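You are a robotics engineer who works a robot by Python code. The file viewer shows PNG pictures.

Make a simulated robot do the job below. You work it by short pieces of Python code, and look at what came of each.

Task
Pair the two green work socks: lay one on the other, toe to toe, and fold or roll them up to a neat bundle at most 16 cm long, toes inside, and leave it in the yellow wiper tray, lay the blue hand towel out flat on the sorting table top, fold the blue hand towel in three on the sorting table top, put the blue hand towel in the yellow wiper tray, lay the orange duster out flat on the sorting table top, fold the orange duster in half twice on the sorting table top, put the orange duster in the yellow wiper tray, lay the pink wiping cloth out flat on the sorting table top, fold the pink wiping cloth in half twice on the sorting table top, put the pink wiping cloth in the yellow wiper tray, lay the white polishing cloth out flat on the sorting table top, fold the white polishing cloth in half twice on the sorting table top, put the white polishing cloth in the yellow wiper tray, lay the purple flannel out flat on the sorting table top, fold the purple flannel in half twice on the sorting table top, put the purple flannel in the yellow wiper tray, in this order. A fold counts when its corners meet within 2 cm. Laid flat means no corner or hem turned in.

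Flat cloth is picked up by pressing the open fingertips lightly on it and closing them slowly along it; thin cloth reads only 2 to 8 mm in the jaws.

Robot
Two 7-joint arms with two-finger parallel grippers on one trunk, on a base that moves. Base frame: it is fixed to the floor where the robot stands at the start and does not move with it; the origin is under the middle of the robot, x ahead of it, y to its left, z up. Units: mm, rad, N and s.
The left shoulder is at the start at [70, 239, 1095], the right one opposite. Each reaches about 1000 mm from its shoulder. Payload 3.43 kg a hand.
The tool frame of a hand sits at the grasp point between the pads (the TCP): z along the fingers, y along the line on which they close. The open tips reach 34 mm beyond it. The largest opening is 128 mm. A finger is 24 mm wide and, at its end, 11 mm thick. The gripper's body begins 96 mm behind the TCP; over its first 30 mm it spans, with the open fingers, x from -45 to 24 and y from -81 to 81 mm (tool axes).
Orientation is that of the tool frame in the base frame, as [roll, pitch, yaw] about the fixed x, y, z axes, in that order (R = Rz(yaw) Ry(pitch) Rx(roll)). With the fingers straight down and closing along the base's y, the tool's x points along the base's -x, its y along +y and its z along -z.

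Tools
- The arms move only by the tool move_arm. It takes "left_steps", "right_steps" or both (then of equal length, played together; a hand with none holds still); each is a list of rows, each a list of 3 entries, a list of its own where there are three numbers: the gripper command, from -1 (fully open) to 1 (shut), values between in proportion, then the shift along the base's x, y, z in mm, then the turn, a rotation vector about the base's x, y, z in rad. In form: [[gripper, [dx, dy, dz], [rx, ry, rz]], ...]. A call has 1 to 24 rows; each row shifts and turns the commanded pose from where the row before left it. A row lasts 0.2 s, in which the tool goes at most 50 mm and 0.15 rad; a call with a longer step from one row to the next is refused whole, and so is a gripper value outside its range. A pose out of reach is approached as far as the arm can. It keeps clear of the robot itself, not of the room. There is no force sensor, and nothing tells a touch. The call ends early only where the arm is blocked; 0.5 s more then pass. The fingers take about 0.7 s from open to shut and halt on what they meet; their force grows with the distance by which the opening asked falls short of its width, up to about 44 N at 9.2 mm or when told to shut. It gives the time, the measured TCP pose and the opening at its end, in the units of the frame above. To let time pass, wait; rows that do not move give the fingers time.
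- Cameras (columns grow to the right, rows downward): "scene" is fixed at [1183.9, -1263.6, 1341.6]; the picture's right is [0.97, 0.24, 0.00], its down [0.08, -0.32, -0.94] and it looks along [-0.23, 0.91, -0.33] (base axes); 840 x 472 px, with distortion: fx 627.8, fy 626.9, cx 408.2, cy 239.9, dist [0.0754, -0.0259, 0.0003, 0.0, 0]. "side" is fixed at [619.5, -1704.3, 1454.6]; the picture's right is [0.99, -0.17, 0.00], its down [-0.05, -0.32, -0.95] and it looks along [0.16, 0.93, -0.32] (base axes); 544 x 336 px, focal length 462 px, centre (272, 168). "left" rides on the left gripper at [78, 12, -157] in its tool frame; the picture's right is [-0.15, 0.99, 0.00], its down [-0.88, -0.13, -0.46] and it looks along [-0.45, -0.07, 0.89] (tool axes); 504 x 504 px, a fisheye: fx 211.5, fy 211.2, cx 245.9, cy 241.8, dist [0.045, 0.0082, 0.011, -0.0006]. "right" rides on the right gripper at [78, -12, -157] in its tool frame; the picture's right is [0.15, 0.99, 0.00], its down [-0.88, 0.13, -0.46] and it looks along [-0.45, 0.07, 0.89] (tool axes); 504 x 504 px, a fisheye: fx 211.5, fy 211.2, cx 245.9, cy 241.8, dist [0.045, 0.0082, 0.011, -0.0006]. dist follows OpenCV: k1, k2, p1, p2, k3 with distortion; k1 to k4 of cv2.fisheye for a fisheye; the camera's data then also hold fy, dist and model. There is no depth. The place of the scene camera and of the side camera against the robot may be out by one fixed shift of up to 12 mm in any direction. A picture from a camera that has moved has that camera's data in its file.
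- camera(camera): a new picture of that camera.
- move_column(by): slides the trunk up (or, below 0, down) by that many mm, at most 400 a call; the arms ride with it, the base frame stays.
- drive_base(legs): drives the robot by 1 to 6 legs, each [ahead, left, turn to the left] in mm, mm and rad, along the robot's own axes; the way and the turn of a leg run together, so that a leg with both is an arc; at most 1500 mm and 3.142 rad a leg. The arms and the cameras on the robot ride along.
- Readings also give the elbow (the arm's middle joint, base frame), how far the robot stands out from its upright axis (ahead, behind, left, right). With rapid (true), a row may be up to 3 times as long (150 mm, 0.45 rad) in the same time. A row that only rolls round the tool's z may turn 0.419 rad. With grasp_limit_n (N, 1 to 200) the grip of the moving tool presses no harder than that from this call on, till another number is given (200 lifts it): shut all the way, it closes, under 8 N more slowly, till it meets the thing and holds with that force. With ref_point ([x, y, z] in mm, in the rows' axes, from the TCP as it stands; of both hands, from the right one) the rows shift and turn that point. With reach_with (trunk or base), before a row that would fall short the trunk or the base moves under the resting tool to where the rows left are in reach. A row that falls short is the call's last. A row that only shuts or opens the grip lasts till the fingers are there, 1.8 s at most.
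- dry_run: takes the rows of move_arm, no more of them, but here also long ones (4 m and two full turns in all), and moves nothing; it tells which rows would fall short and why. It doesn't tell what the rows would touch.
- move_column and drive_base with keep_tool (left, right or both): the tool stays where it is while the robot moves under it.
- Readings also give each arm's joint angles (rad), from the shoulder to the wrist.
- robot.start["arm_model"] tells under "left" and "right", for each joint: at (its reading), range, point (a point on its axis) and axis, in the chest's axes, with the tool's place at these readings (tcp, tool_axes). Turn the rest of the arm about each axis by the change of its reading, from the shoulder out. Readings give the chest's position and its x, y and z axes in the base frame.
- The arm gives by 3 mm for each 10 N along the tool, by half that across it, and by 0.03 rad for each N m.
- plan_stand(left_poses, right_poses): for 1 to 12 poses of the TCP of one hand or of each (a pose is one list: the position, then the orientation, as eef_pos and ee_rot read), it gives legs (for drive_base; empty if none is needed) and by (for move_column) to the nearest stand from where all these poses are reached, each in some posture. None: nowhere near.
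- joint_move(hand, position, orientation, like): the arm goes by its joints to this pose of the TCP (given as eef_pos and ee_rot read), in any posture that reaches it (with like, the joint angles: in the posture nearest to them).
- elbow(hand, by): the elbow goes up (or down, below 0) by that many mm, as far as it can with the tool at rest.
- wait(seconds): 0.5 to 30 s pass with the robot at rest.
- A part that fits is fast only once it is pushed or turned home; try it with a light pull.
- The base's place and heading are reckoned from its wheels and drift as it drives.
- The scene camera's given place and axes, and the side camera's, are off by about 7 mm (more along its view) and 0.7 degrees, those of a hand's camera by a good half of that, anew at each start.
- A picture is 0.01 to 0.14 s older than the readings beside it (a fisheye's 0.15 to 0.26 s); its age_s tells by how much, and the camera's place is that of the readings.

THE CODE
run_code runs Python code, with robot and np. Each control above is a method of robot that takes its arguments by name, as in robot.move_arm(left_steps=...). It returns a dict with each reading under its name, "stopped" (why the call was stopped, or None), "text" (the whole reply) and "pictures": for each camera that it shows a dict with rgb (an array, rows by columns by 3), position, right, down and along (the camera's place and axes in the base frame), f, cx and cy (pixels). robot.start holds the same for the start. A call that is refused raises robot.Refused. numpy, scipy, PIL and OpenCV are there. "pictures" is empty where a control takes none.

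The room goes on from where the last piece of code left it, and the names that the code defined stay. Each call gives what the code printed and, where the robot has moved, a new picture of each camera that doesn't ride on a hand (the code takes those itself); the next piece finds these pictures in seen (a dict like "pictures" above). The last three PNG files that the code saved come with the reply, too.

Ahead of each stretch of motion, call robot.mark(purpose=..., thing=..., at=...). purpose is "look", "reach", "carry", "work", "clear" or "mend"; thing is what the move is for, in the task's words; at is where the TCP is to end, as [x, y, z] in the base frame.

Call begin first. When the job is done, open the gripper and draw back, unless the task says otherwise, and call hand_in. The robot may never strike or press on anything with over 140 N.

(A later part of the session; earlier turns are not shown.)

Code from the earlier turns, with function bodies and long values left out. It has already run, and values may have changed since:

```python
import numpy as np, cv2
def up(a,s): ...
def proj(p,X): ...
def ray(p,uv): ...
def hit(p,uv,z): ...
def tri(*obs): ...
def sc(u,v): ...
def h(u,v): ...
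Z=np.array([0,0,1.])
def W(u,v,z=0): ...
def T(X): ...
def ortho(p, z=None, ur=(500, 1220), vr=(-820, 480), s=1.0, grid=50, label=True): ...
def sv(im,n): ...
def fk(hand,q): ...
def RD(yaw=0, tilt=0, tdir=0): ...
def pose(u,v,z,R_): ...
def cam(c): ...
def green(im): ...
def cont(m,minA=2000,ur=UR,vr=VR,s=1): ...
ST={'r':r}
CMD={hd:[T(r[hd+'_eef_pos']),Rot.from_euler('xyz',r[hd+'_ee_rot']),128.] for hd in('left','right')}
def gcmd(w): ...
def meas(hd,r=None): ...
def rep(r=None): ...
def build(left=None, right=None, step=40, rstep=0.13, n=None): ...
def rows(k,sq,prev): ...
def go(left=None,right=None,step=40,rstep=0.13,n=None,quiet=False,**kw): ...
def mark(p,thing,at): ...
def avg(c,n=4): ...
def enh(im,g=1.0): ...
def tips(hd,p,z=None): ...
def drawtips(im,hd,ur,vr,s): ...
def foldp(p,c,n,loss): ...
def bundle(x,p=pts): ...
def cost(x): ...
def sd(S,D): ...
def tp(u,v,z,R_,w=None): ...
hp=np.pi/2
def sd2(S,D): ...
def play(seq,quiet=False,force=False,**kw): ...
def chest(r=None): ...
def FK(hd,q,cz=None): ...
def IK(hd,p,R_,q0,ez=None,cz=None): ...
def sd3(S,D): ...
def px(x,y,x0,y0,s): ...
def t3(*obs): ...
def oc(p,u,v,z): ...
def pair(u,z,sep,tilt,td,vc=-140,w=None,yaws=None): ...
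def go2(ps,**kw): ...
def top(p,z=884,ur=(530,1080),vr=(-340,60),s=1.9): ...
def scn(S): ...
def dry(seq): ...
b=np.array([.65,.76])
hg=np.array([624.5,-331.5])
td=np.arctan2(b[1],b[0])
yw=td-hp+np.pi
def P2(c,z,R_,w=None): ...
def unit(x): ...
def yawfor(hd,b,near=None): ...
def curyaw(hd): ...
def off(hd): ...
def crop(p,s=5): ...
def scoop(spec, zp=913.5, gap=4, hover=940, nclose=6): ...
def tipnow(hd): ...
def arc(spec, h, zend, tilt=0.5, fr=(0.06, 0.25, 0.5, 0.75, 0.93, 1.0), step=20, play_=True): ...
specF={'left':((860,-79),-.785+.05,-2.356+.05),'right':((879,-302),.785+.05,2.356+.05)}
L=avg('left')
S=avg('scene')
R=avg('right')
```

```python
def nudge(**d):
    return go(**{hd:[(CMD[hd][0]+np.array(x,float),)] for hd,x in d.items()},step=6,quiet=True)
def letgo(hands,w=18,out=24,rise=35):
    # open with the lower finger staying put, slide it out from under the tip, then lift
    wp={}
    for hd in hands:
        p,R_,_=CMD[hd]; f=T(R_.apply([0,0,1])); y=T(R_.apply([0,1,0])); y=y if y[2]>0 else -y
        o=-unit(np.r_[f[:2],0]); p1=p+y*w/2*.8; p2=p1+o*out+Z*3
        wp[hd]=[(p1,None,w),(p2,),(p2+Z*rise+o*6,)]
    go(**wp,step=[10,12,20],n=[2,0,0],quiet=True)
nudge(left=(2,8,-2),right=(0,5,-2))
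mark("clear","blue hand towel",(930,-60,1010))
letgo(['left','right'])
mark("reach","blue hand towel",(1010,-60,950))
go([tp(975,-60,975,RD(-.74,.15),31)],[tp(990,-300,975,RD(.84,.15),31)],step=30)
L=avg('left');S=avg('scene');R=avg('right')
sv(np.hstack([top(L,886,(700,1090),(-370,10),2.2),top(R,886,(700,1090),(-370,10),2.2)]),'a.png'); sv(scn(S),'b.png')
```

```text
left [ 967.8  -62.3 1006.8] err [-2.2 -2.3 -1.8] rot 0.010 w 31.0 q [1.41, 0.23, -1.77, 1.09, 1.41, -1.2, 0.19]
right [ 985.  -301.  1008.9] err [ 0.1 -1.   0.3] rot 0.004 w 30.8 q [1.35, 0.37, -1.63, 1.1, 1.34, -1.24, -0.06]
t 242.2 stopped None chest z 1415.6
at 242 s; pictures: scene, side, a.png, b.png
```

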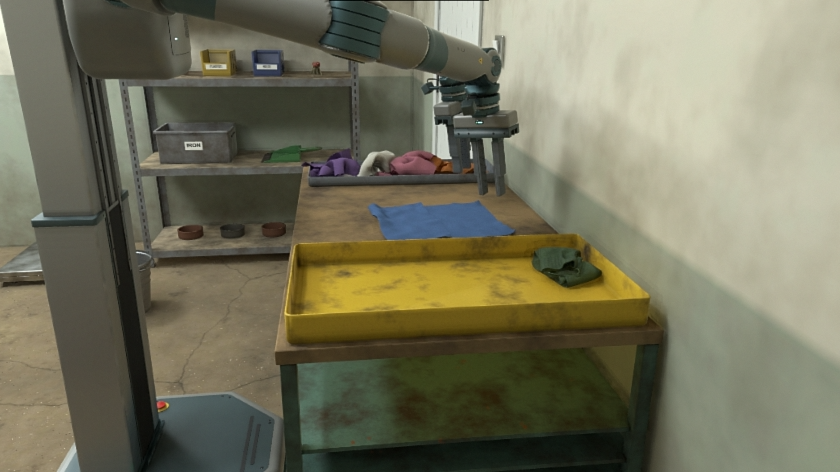

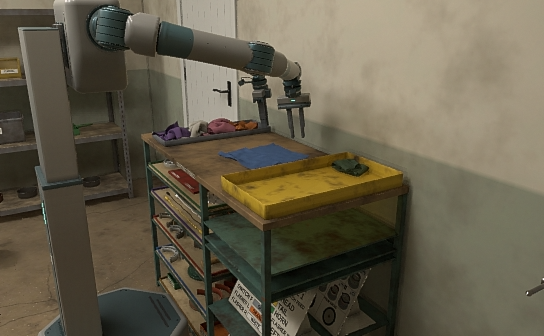

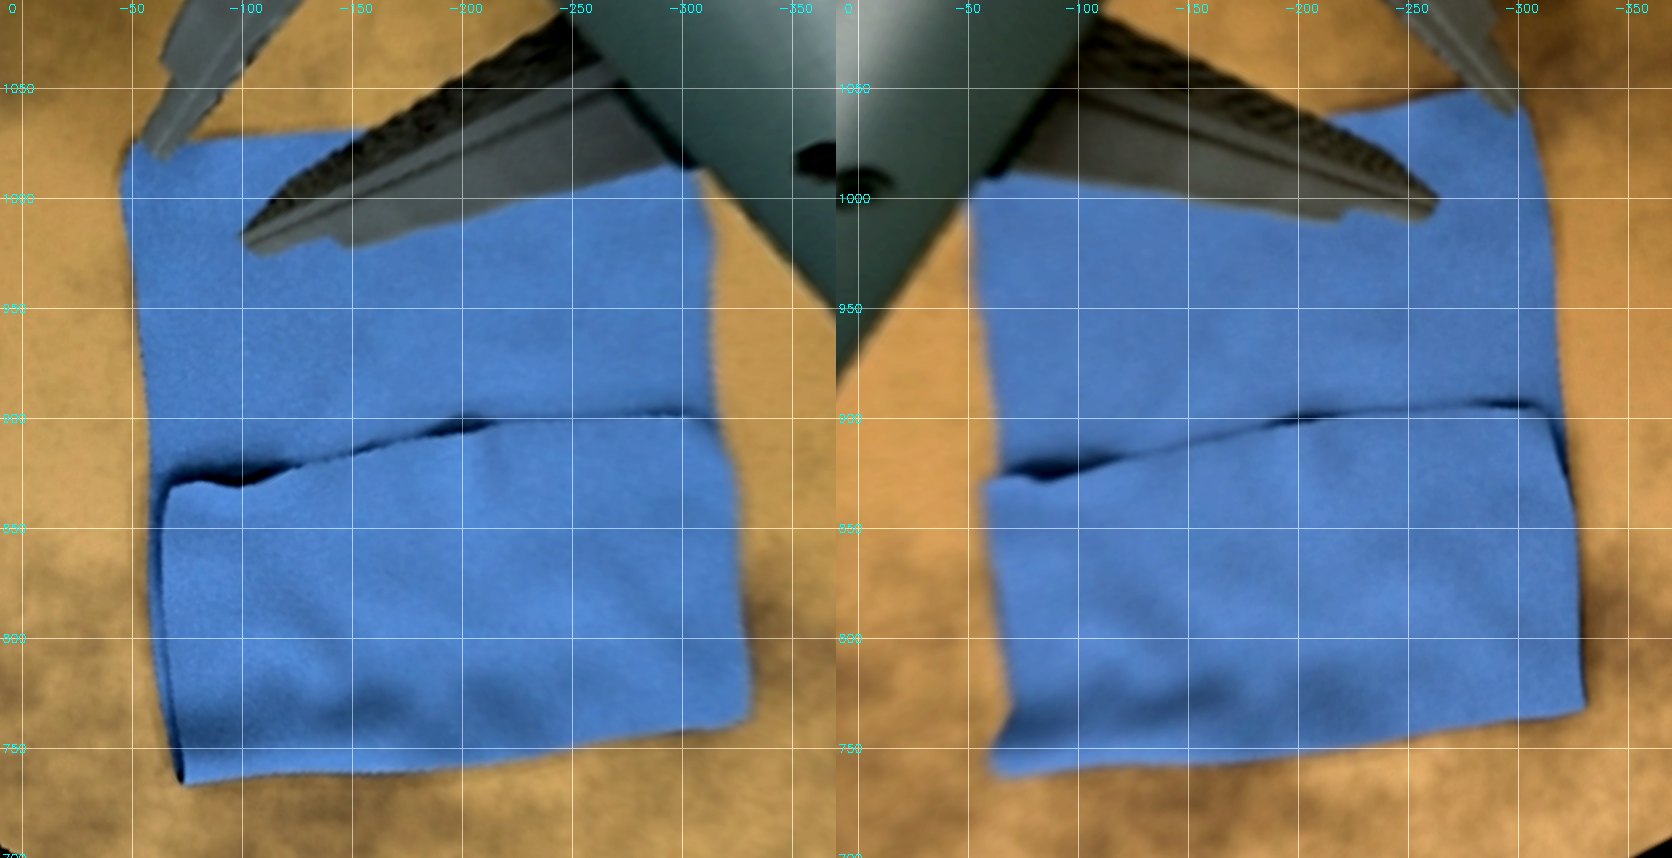

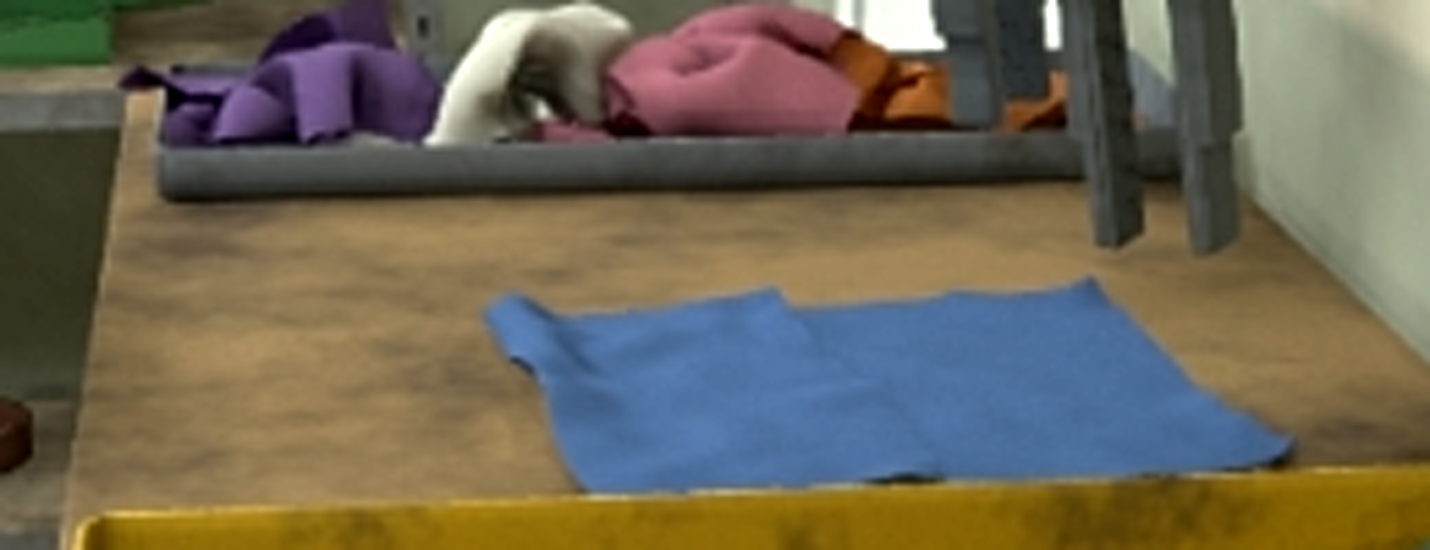

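```python
def scoop(spec,zp=913.5,gap=4,hover=940,nclose=6,lean=0.,near=None):
    w1={};w2={}
    for hd,(c,b,span) in spec.items():
        b=unit(b); d=np.array([-b[1],b[0]]); d=d if d[0]>0 else -d
        c=np.array(c,float)+off(hd)[:2]+d*30*lean
        R_=RD(yawfor(hd,b,near and near.get(hd)),lean,np.arctan2(d[1],d[0])); z=zp-34+off(hd)[2]*.5+12*np.sin(lean)
        c0=c+b*(span-gap)/2; c1=c+b*(span-1)
        w1[hd]=[tp(c0[0],c0[1],hover-34,R_,span+gap),tp(c0[0],c0[1],z,R_)]; w2[hd]=[tp(c1[0],c1[1],z,R_,0)]
    go(**w1,step=[30,10],quiet=True); a=np.hstack([crop(cam(h_)) for h_ in spec])
    go(**w2,n=[nclose]); sv(np.vstack([a,np.hstack([crop(cam(h_)) for h_ in spec])]),'a.png')
mark("reach","blue hand towel",(1010,-62,914))
r=robot.move_column(by=-140,keep_tool='both'); ST['r']=r; rep()
scoop({'left':((1030,-44),(-.68,-.73),27),'right':((1052,-299),(-.85,.53),27)},lean=.12)
```

```text
left [ 968.8  -62.4 1007.1] err [-1.1 -2.4 -1.5] rot 0.010 w 31.0 q [1.6, 0.28, -1.71, 1.21, 1.52, -1.37, 0.21]
right [ 985.3 -301.3 1009.3] err [ 0.4 -1.3  0.7] rot 0.004 w 30.8 q [1.53, 0.41, -1.58, 1.22, 1.44, -1.43, -0.03]
t 245.0 stopped None chest z 1275.8
left [1012.9  -61.7  917.9] err [-0.1 -1.4  2.4] rot 0.009 w 1.5 q [1.43, 0.15, -1.64, 0.79, 1.55, -1.29, -0.11]
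right [1030.9 -284.   917.8] err [1.6 0.4 3.4] rot 0.007 w 1.6 q [1.39, 0.22, -1.51, 0.71, 1.49, -1.33, -0.53]
t 248.2 stopped None chest z 1275.4
at 248 s; pictures: scene, side, a.png
```

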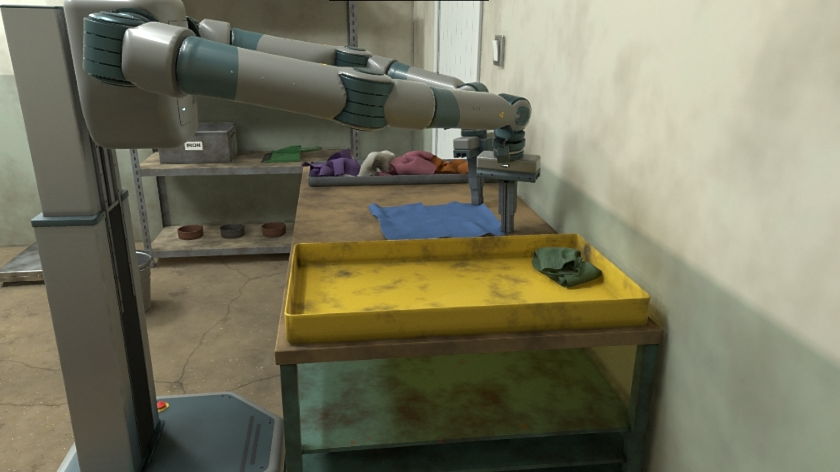

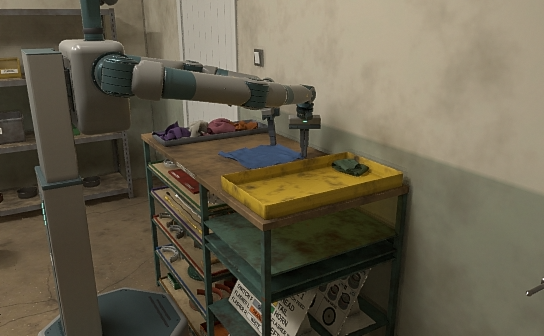

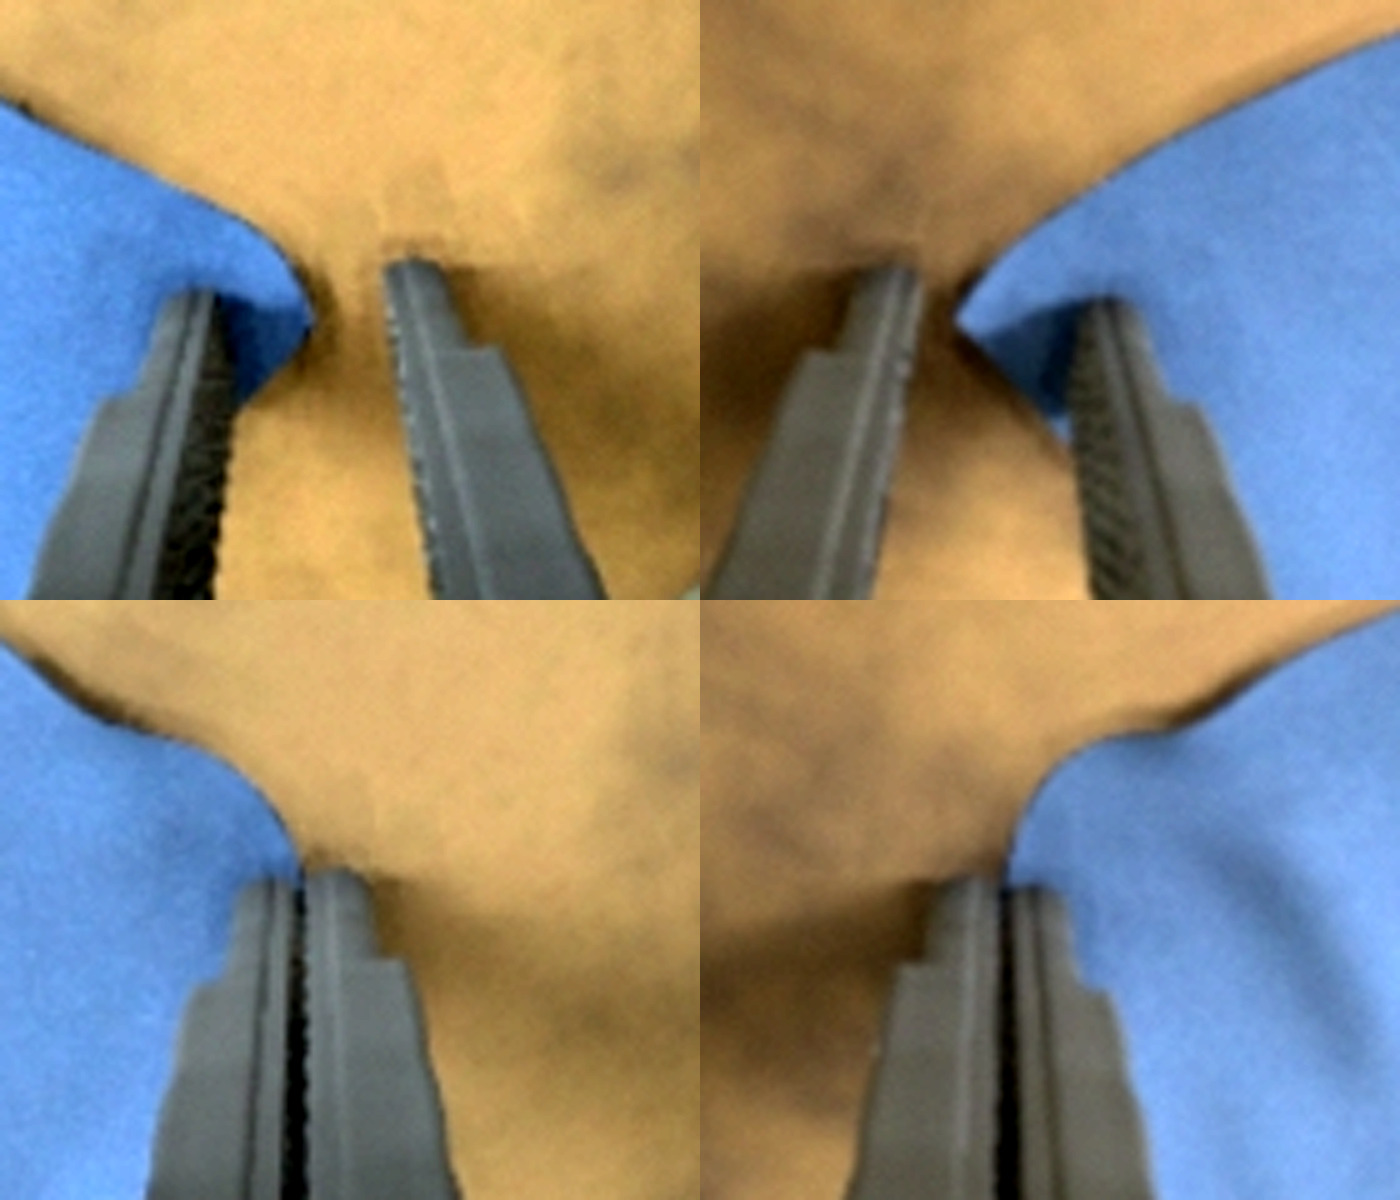

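```python
mark("work","blue hand towel",(745,-78,935))
arc({'left':((757,-87),-2.356+.1,-.785+.1),'right':((783,-310),2.356+.1,.785+.1)},85,905,tilt=.55)
L=avg('left');S=avg('scene');R=avg('right')
sv(np.hstack([top(L,892,(690,960),(-370,-20),2.4),top(R,892,(690,960),(-370,-20),2.4)]),'a.png'); sv(scn(S),'b.png')
```

```text
left [741.7 -75.4 934.5] err [-1.6 -1.1  0.5] rot 0.012 w 1.2 q [1.41, 0.64, -1.81, 2.25, 0.76, -1.12, -0.44]
right [ 770.  -325.2  932.2] err [-0.2 -1.1 -1.8] rot 0.003 w 1.5 q [1.25, 0.98, -1.57, 2.14, 1.08, -0.92, -1.2]
t 253.3 stopped None chest z 1272.5
at 253 s; pictures: scene, side, a.png, b.png
```

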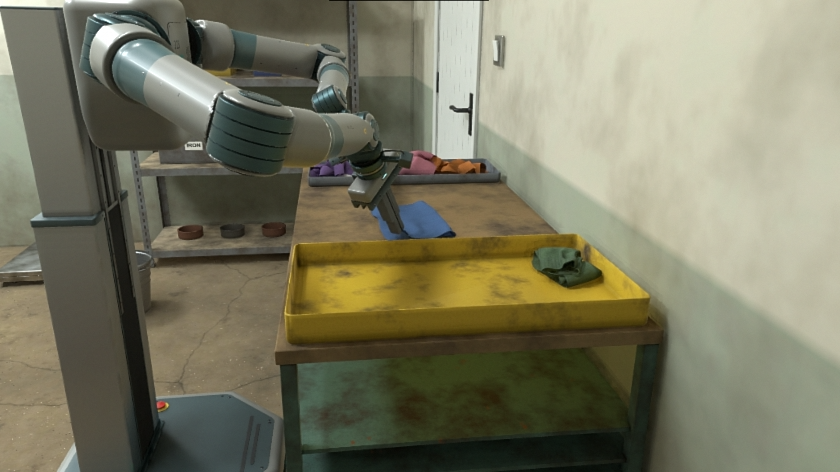

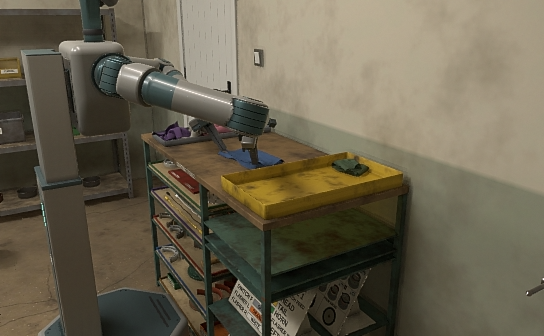

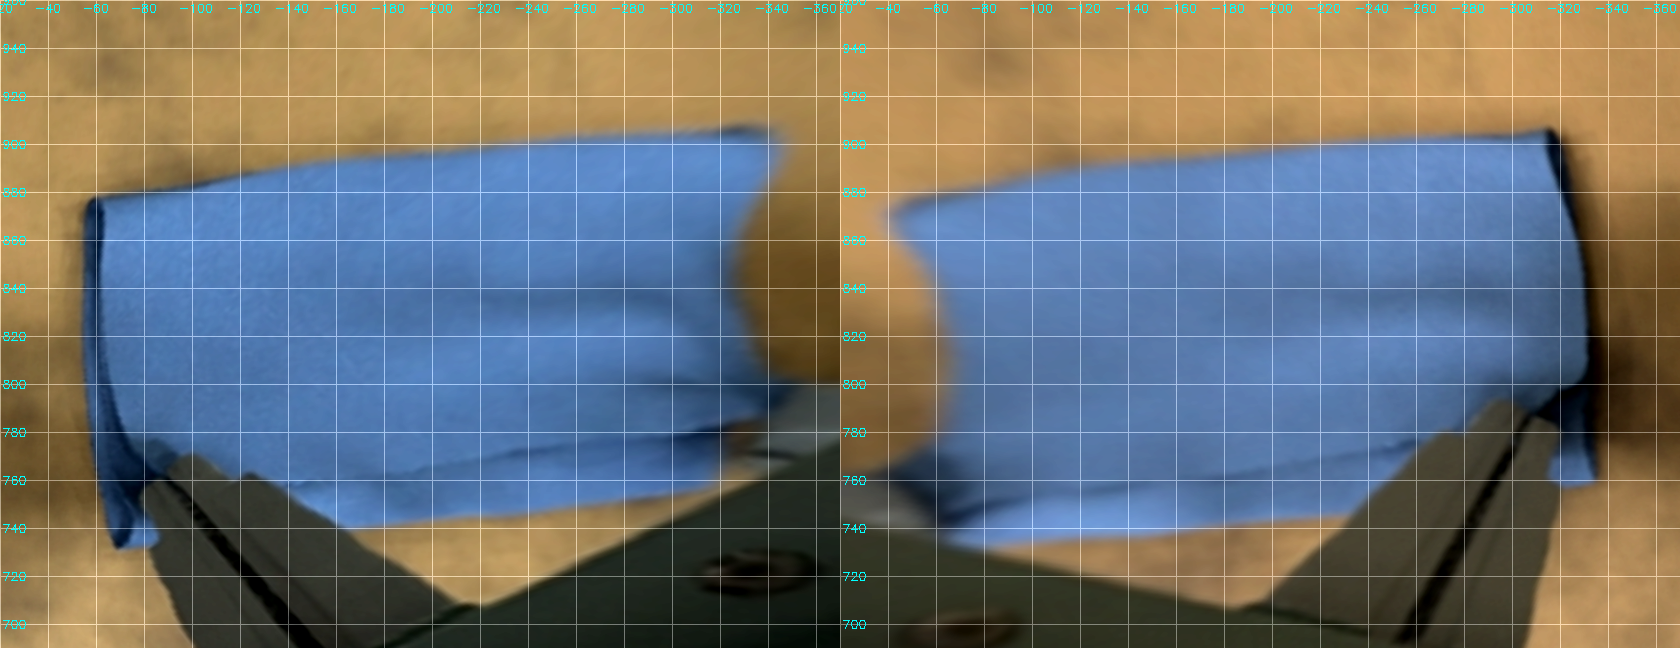

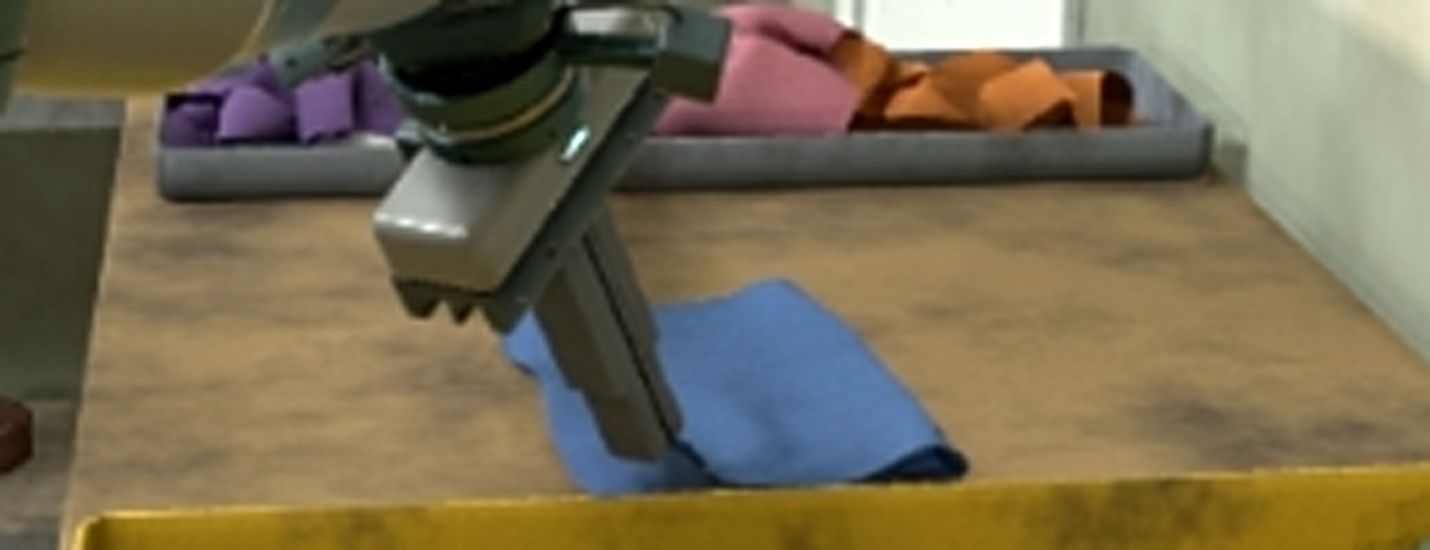

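```python
nudge(left=(-5,3,0),right=(-6,-1,0))
mark("clear","blue hand towel",(730,20,1060))
letgo(['left','right'])
go([((760,30,1060),RD(-2.3),31)],[((800,-350,1020),RD(np.pi-.05),40)],step=30)
L=avg('left');S=avg('scene');R=avg('right')
sv(np.hstack([top(L,893,(690,960),(-370,-20),2.4),top(R,893,(690,960),(-370,-20),2.4)]),'a.png'); sv(enh(up(S['rgb'][190:250,355:475],11)),'b.png')
```

```text
left [ 757.8   30.7 1058.3] err [-2.2  0.7 -1.7] rot 0.011 w 30.9 q [1.79, 0.66, -1.8, 1.99, 1.69, -1.42, -0.99]
right [ 798.6 -350.2 1019.2] err [-1.4 -0.2 -0.8] rot 0.005 w 39.7 q [1.6, 0.73, -1.65, 1.86, 1.57, -1.5, -1.96]
t 258.6 stopped None chest z 1272.7
at 259 s; pictures: scene, side, a.png, b.png
```

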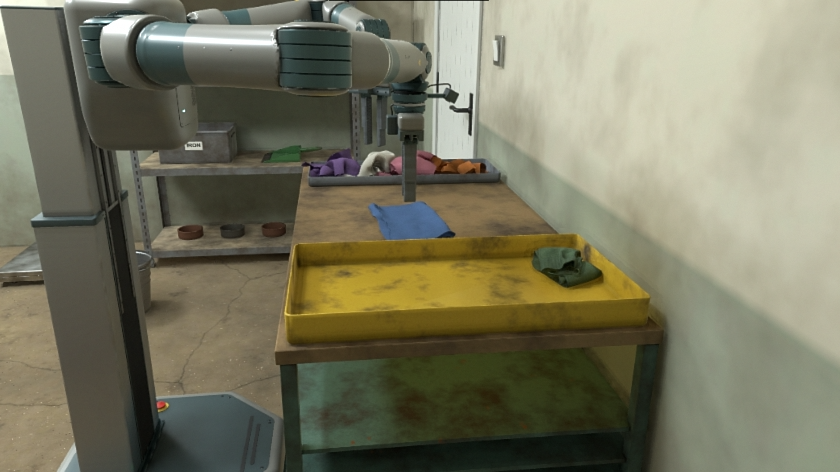

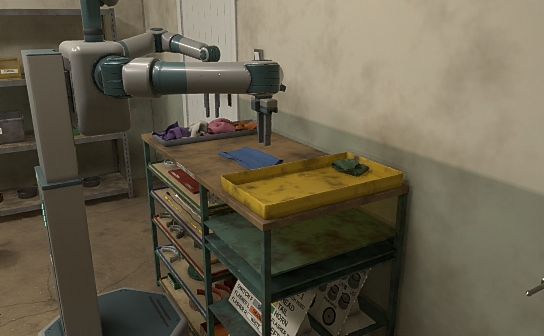

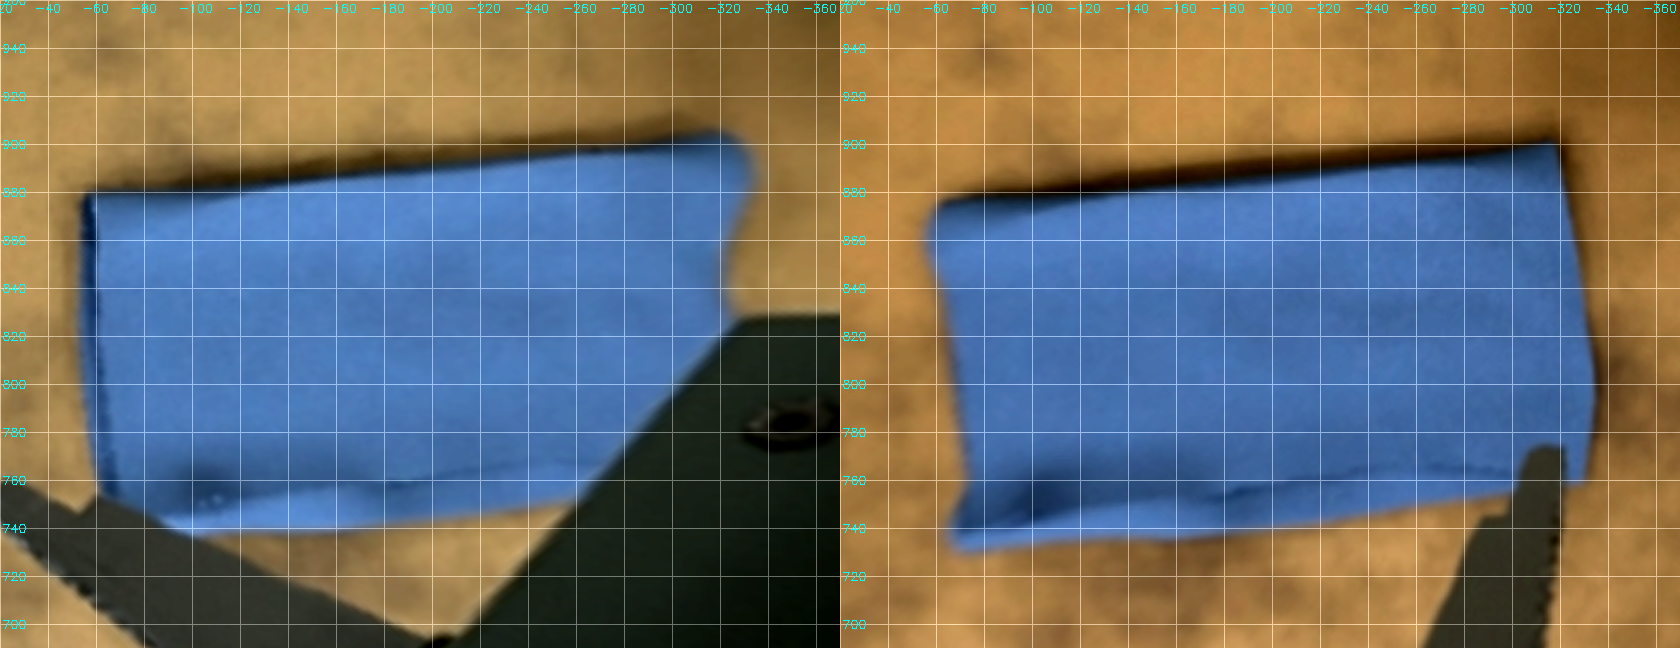

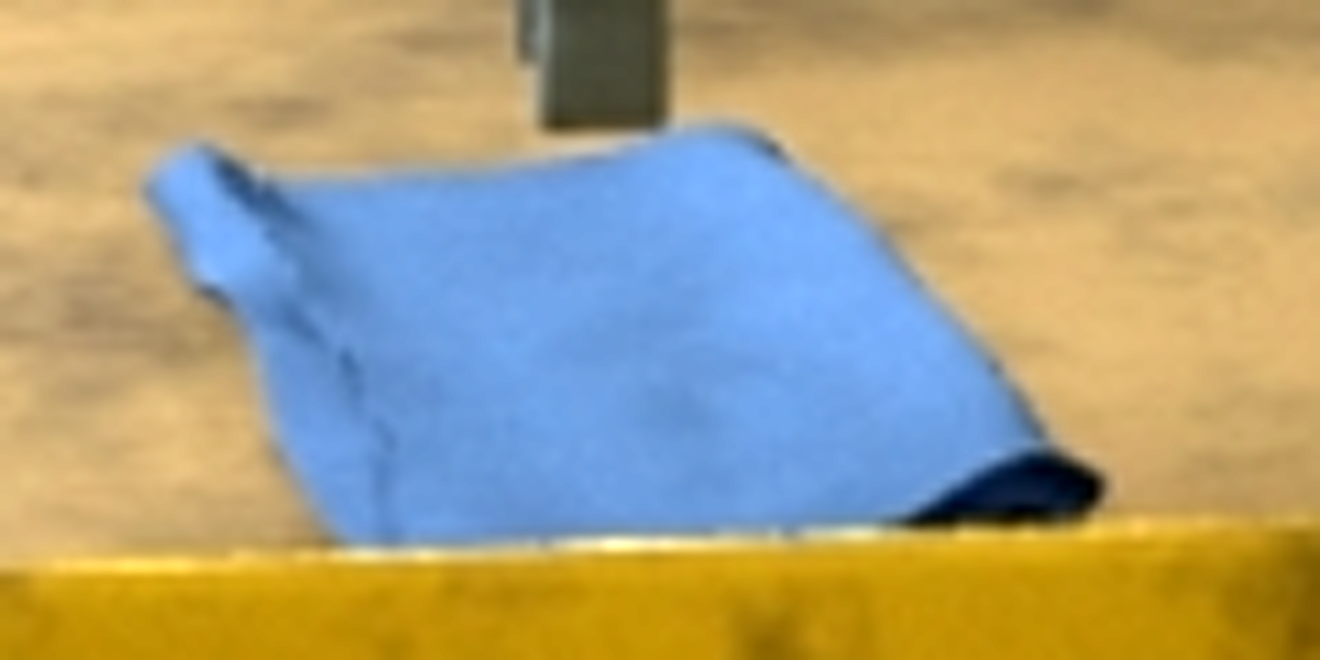

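```python
mark("reach","blue hand towel",(826,-300,914))
scoop({'right':((830,-331),(-.09,1),34)},gap=5,zp=913,nclose=7)
mark("carry","blue hand towel",(850,-240,1150))
go(right=[((826,-285,950),),((828,-250,1030),)],step=18)
L=avg('left');S=cam('scene');R=cam('right');D=cam('side')
sv(np.hstack([enh(up(S['rgb'][130:250,345:475],6)),cv2.resize(enh(D['rgb'][105:180,205:295]),(864,720),interpolation=cv2.INTER_CUBIC)]),'b.png'); sv(np.hstack([up(L['rgb'],1.5),up(R['rgb'],1.5)]),'c.png')
```

```text
left [ 758.2   29.5 1058.6] err [-1.8 -0.5 -1.4] rot 0.010 w 30.9 q [1.79, 0.66, -1.8, 1.99, 1.69, -1.42, -1.0]
right [ 828.6 -298.5  917.2] err [ 0.2 -0.6  3.8] rot 0.007 w 3.2 q [1.45, 0.57, -1.71, 1.69, 1.44, -1.38, -2.1]
t 262.3 stopped None chest z 1273.0
left [ 757.4   28.8 1059.3] err [-2.6 -1.2 -0.7] rot 0.008 w 30.9 q [1.78, 0.66, -1.8, 1.99, 1.68, -1.42, -0.99]
right [ 827.9 -248.7 1029. ] err [-0.1  1.3 -1. ] rot 0.006 w 3.2 q [1.59, 0.5, -1.63, 1.71, 1.58, -1.52, -2.02]
t 265.0 stopped None chest z 1277.3
at 265 s; pictures: scene, side, a.png, b.png, c.png
```

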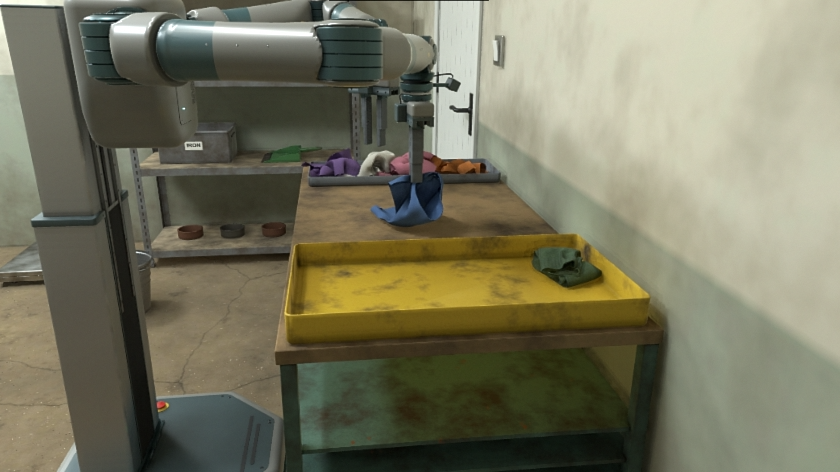

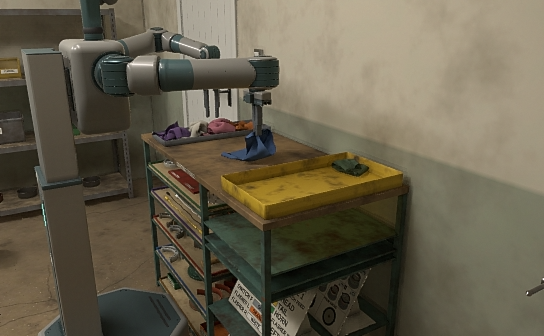

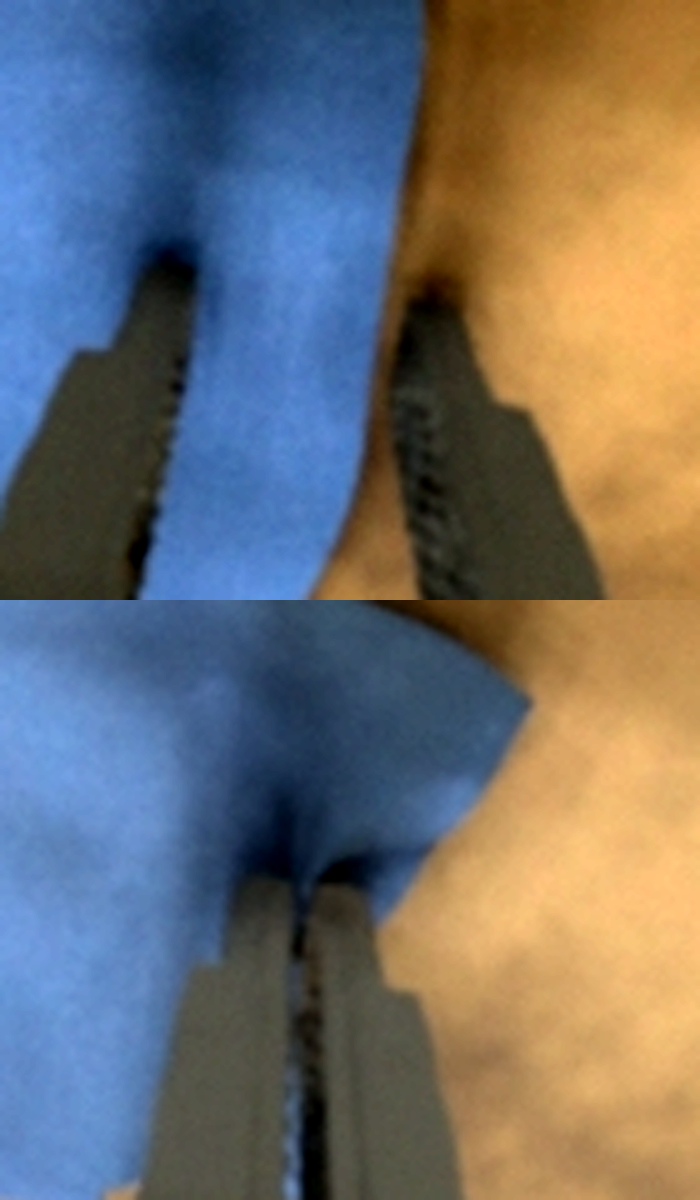

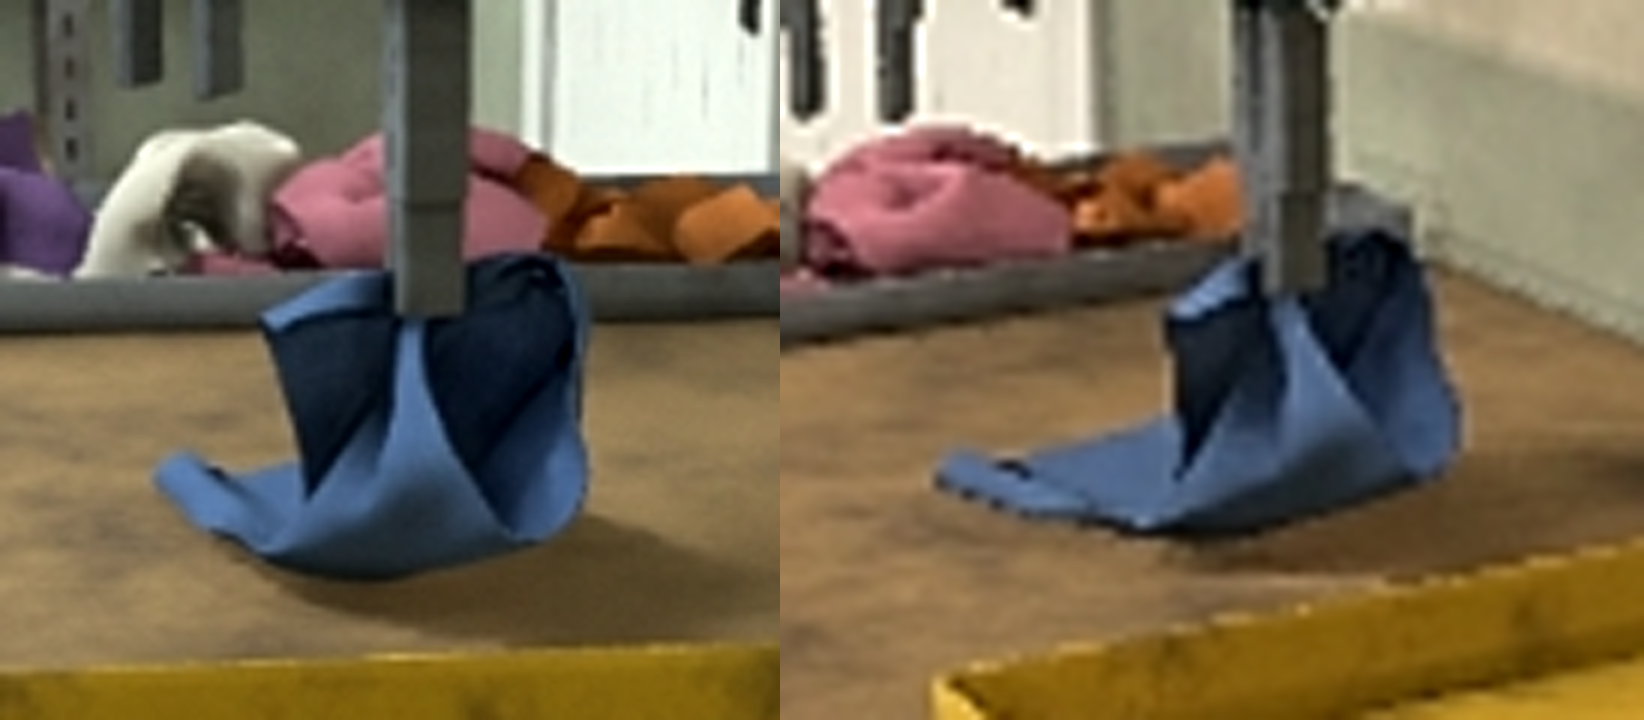

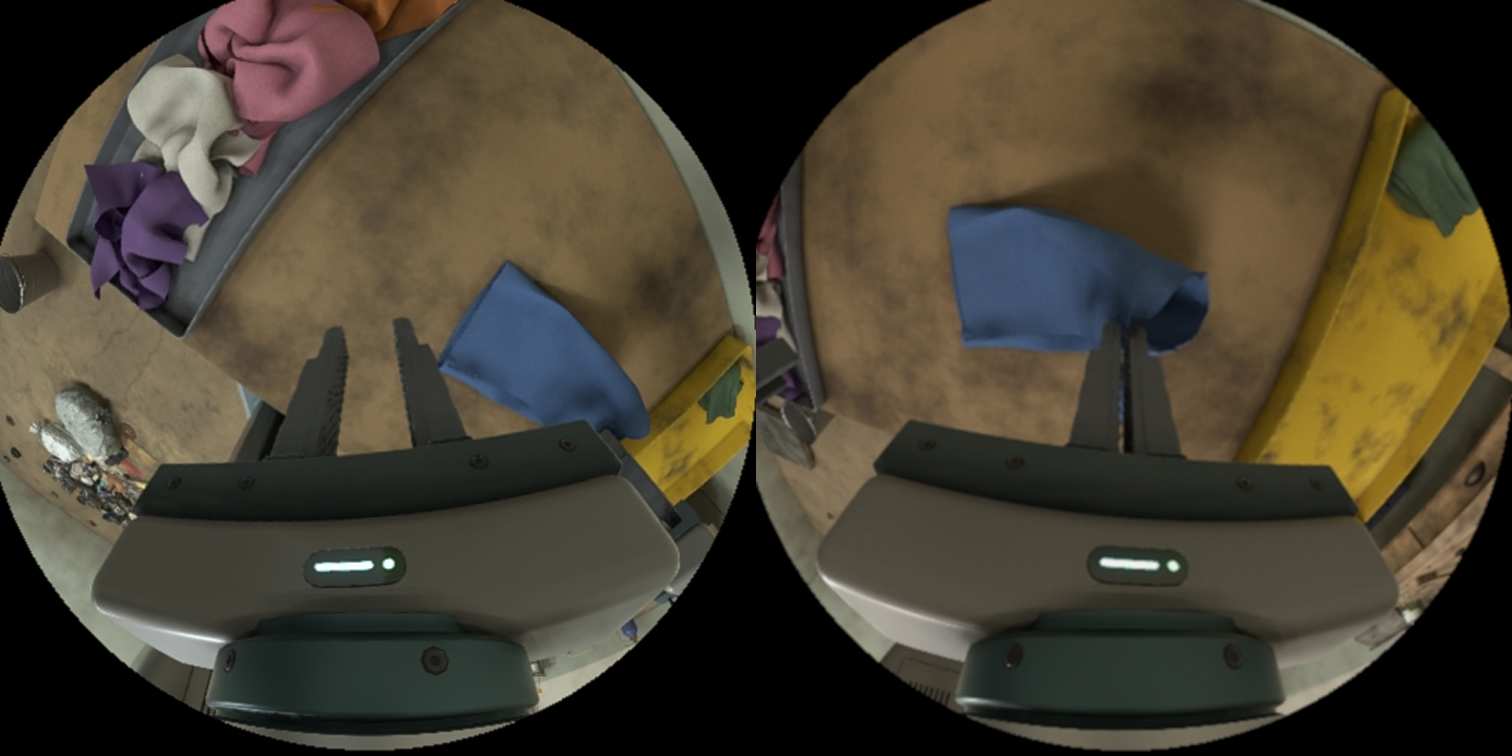

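```python
y0=curyaw('right'); tdd=hp+.09
mark("mend","blue hand towel",(830,-315,925))
go(right=[tp(828,-275,945,RD(y0,.25,tdd)),tp(829,-299,893,RD(y0,.5,tdd))],step=14,quiet=True)
R=cam('right'); a=top(R,893,(690,960),(-370,-20),2.4)
letgo(['right'],w=26,out=30)
go(right=[((800,-365,1010),RD(y0),40)],step=30)
L=avg('left');S=avg('scene');R=avg('right')
sv(np.hstack([a,top(R,893,(690,960),(-370,-20),2.4)]),'a.png'); sv(enh(up(S['rgb'][190:250,355:475],11)),'b.png')
```

```text
left [ 758.6   28.9 1058.6] err [-1.4 -1.1 -1.4] rot 0.011 w 30.9 q [1.8, 0.66, -1.8, 1.99, 1.69, -1.43, -1.0]
right [ 798.9 -365.3 1008.5] err [-1.1 -0.3 -1.5] rot 0.004 w 40.0 q [1.58, 0.76, -1.64, 1.87, 1.55, -1.5, -2.12]
t 271.1 stopped None chest z 1269.5
at 271 s; pictures: scene, side, a.png, b.png
```

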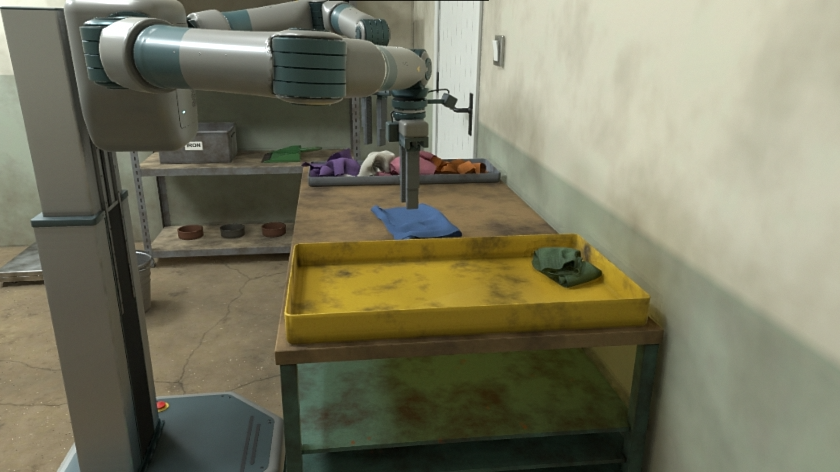

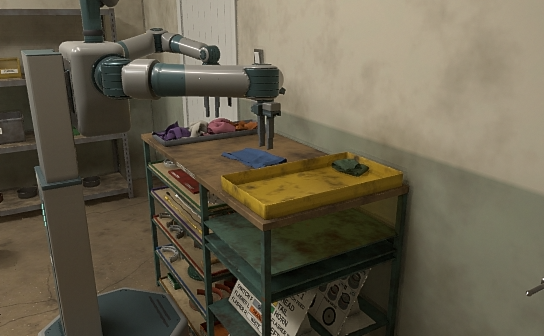

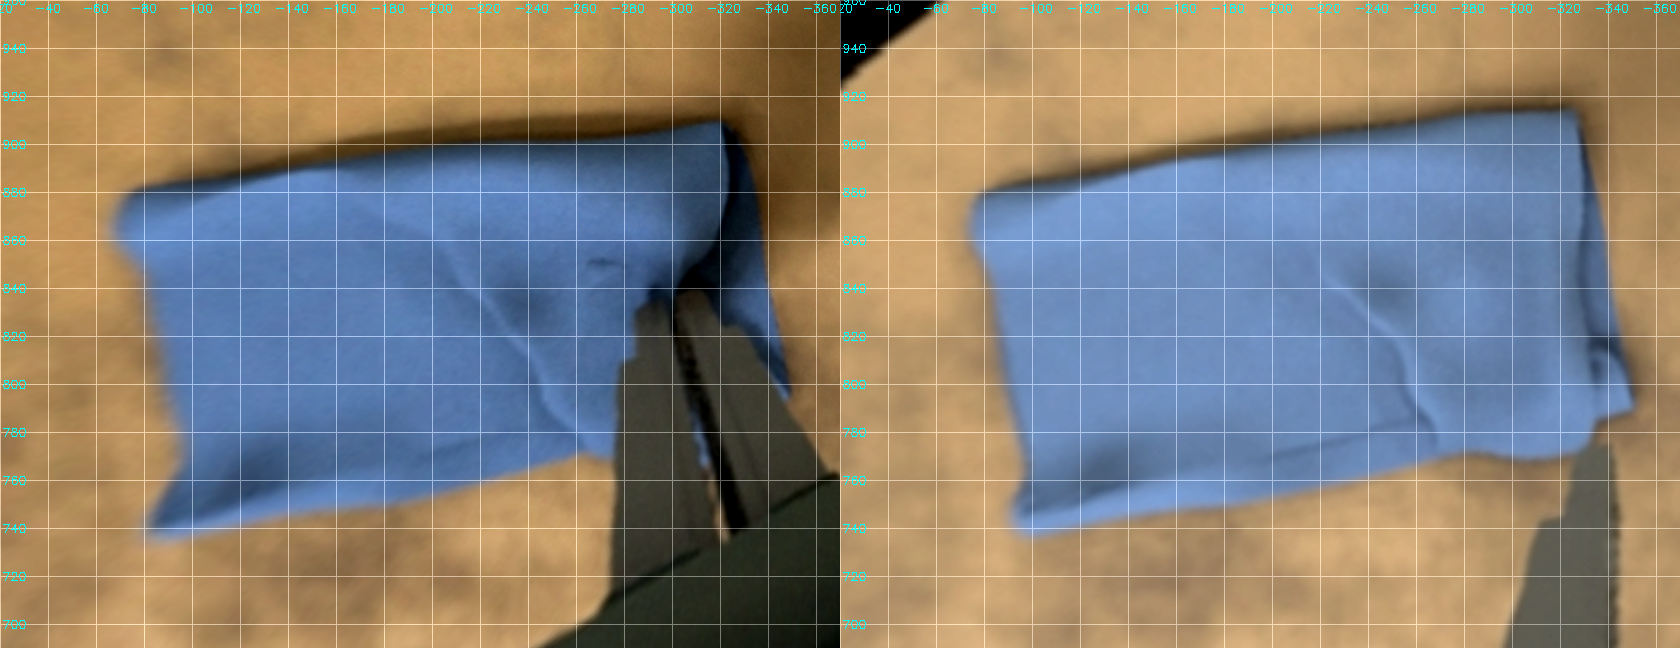

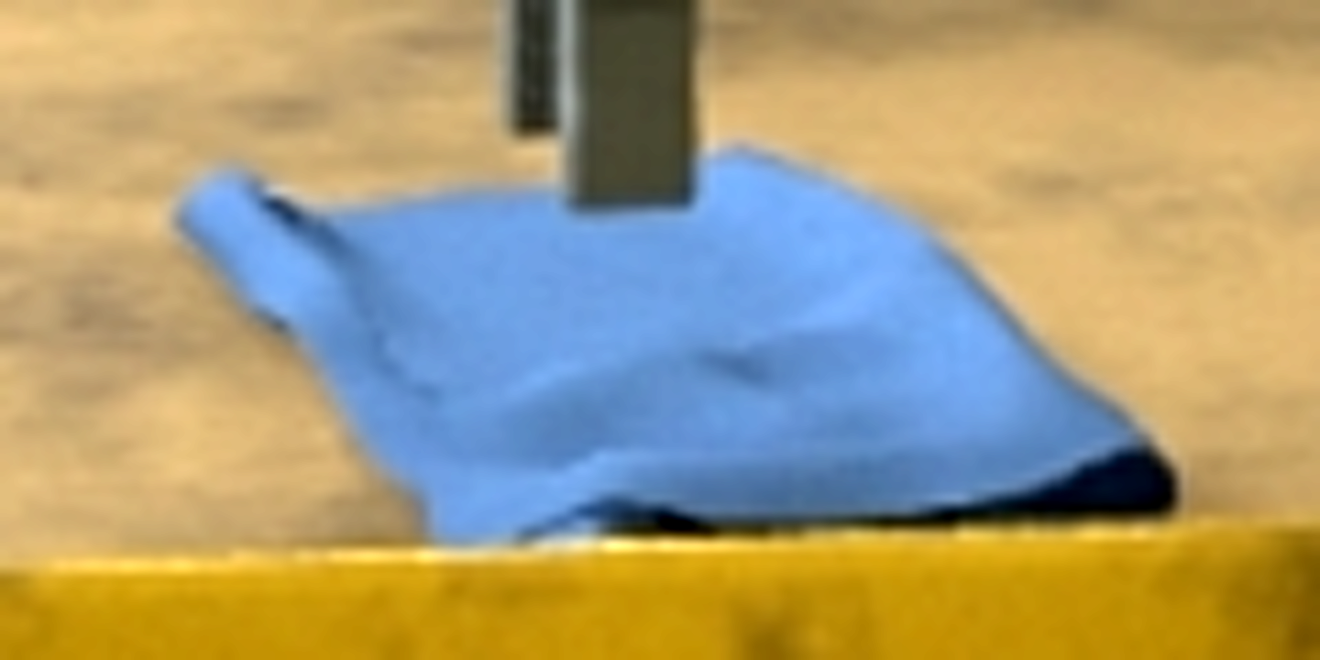

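```python
S=avg('scene',3);D=avg('side',3);R_=avg('right',3);L_=avg('left',3)
sv(up(S['rgb'],2),'a.png')
sv(np.hstack([L_['rgb'],R_['rgb']]),'b.png')
```

```text
at 271 s; pictures: a.png, b.png
```

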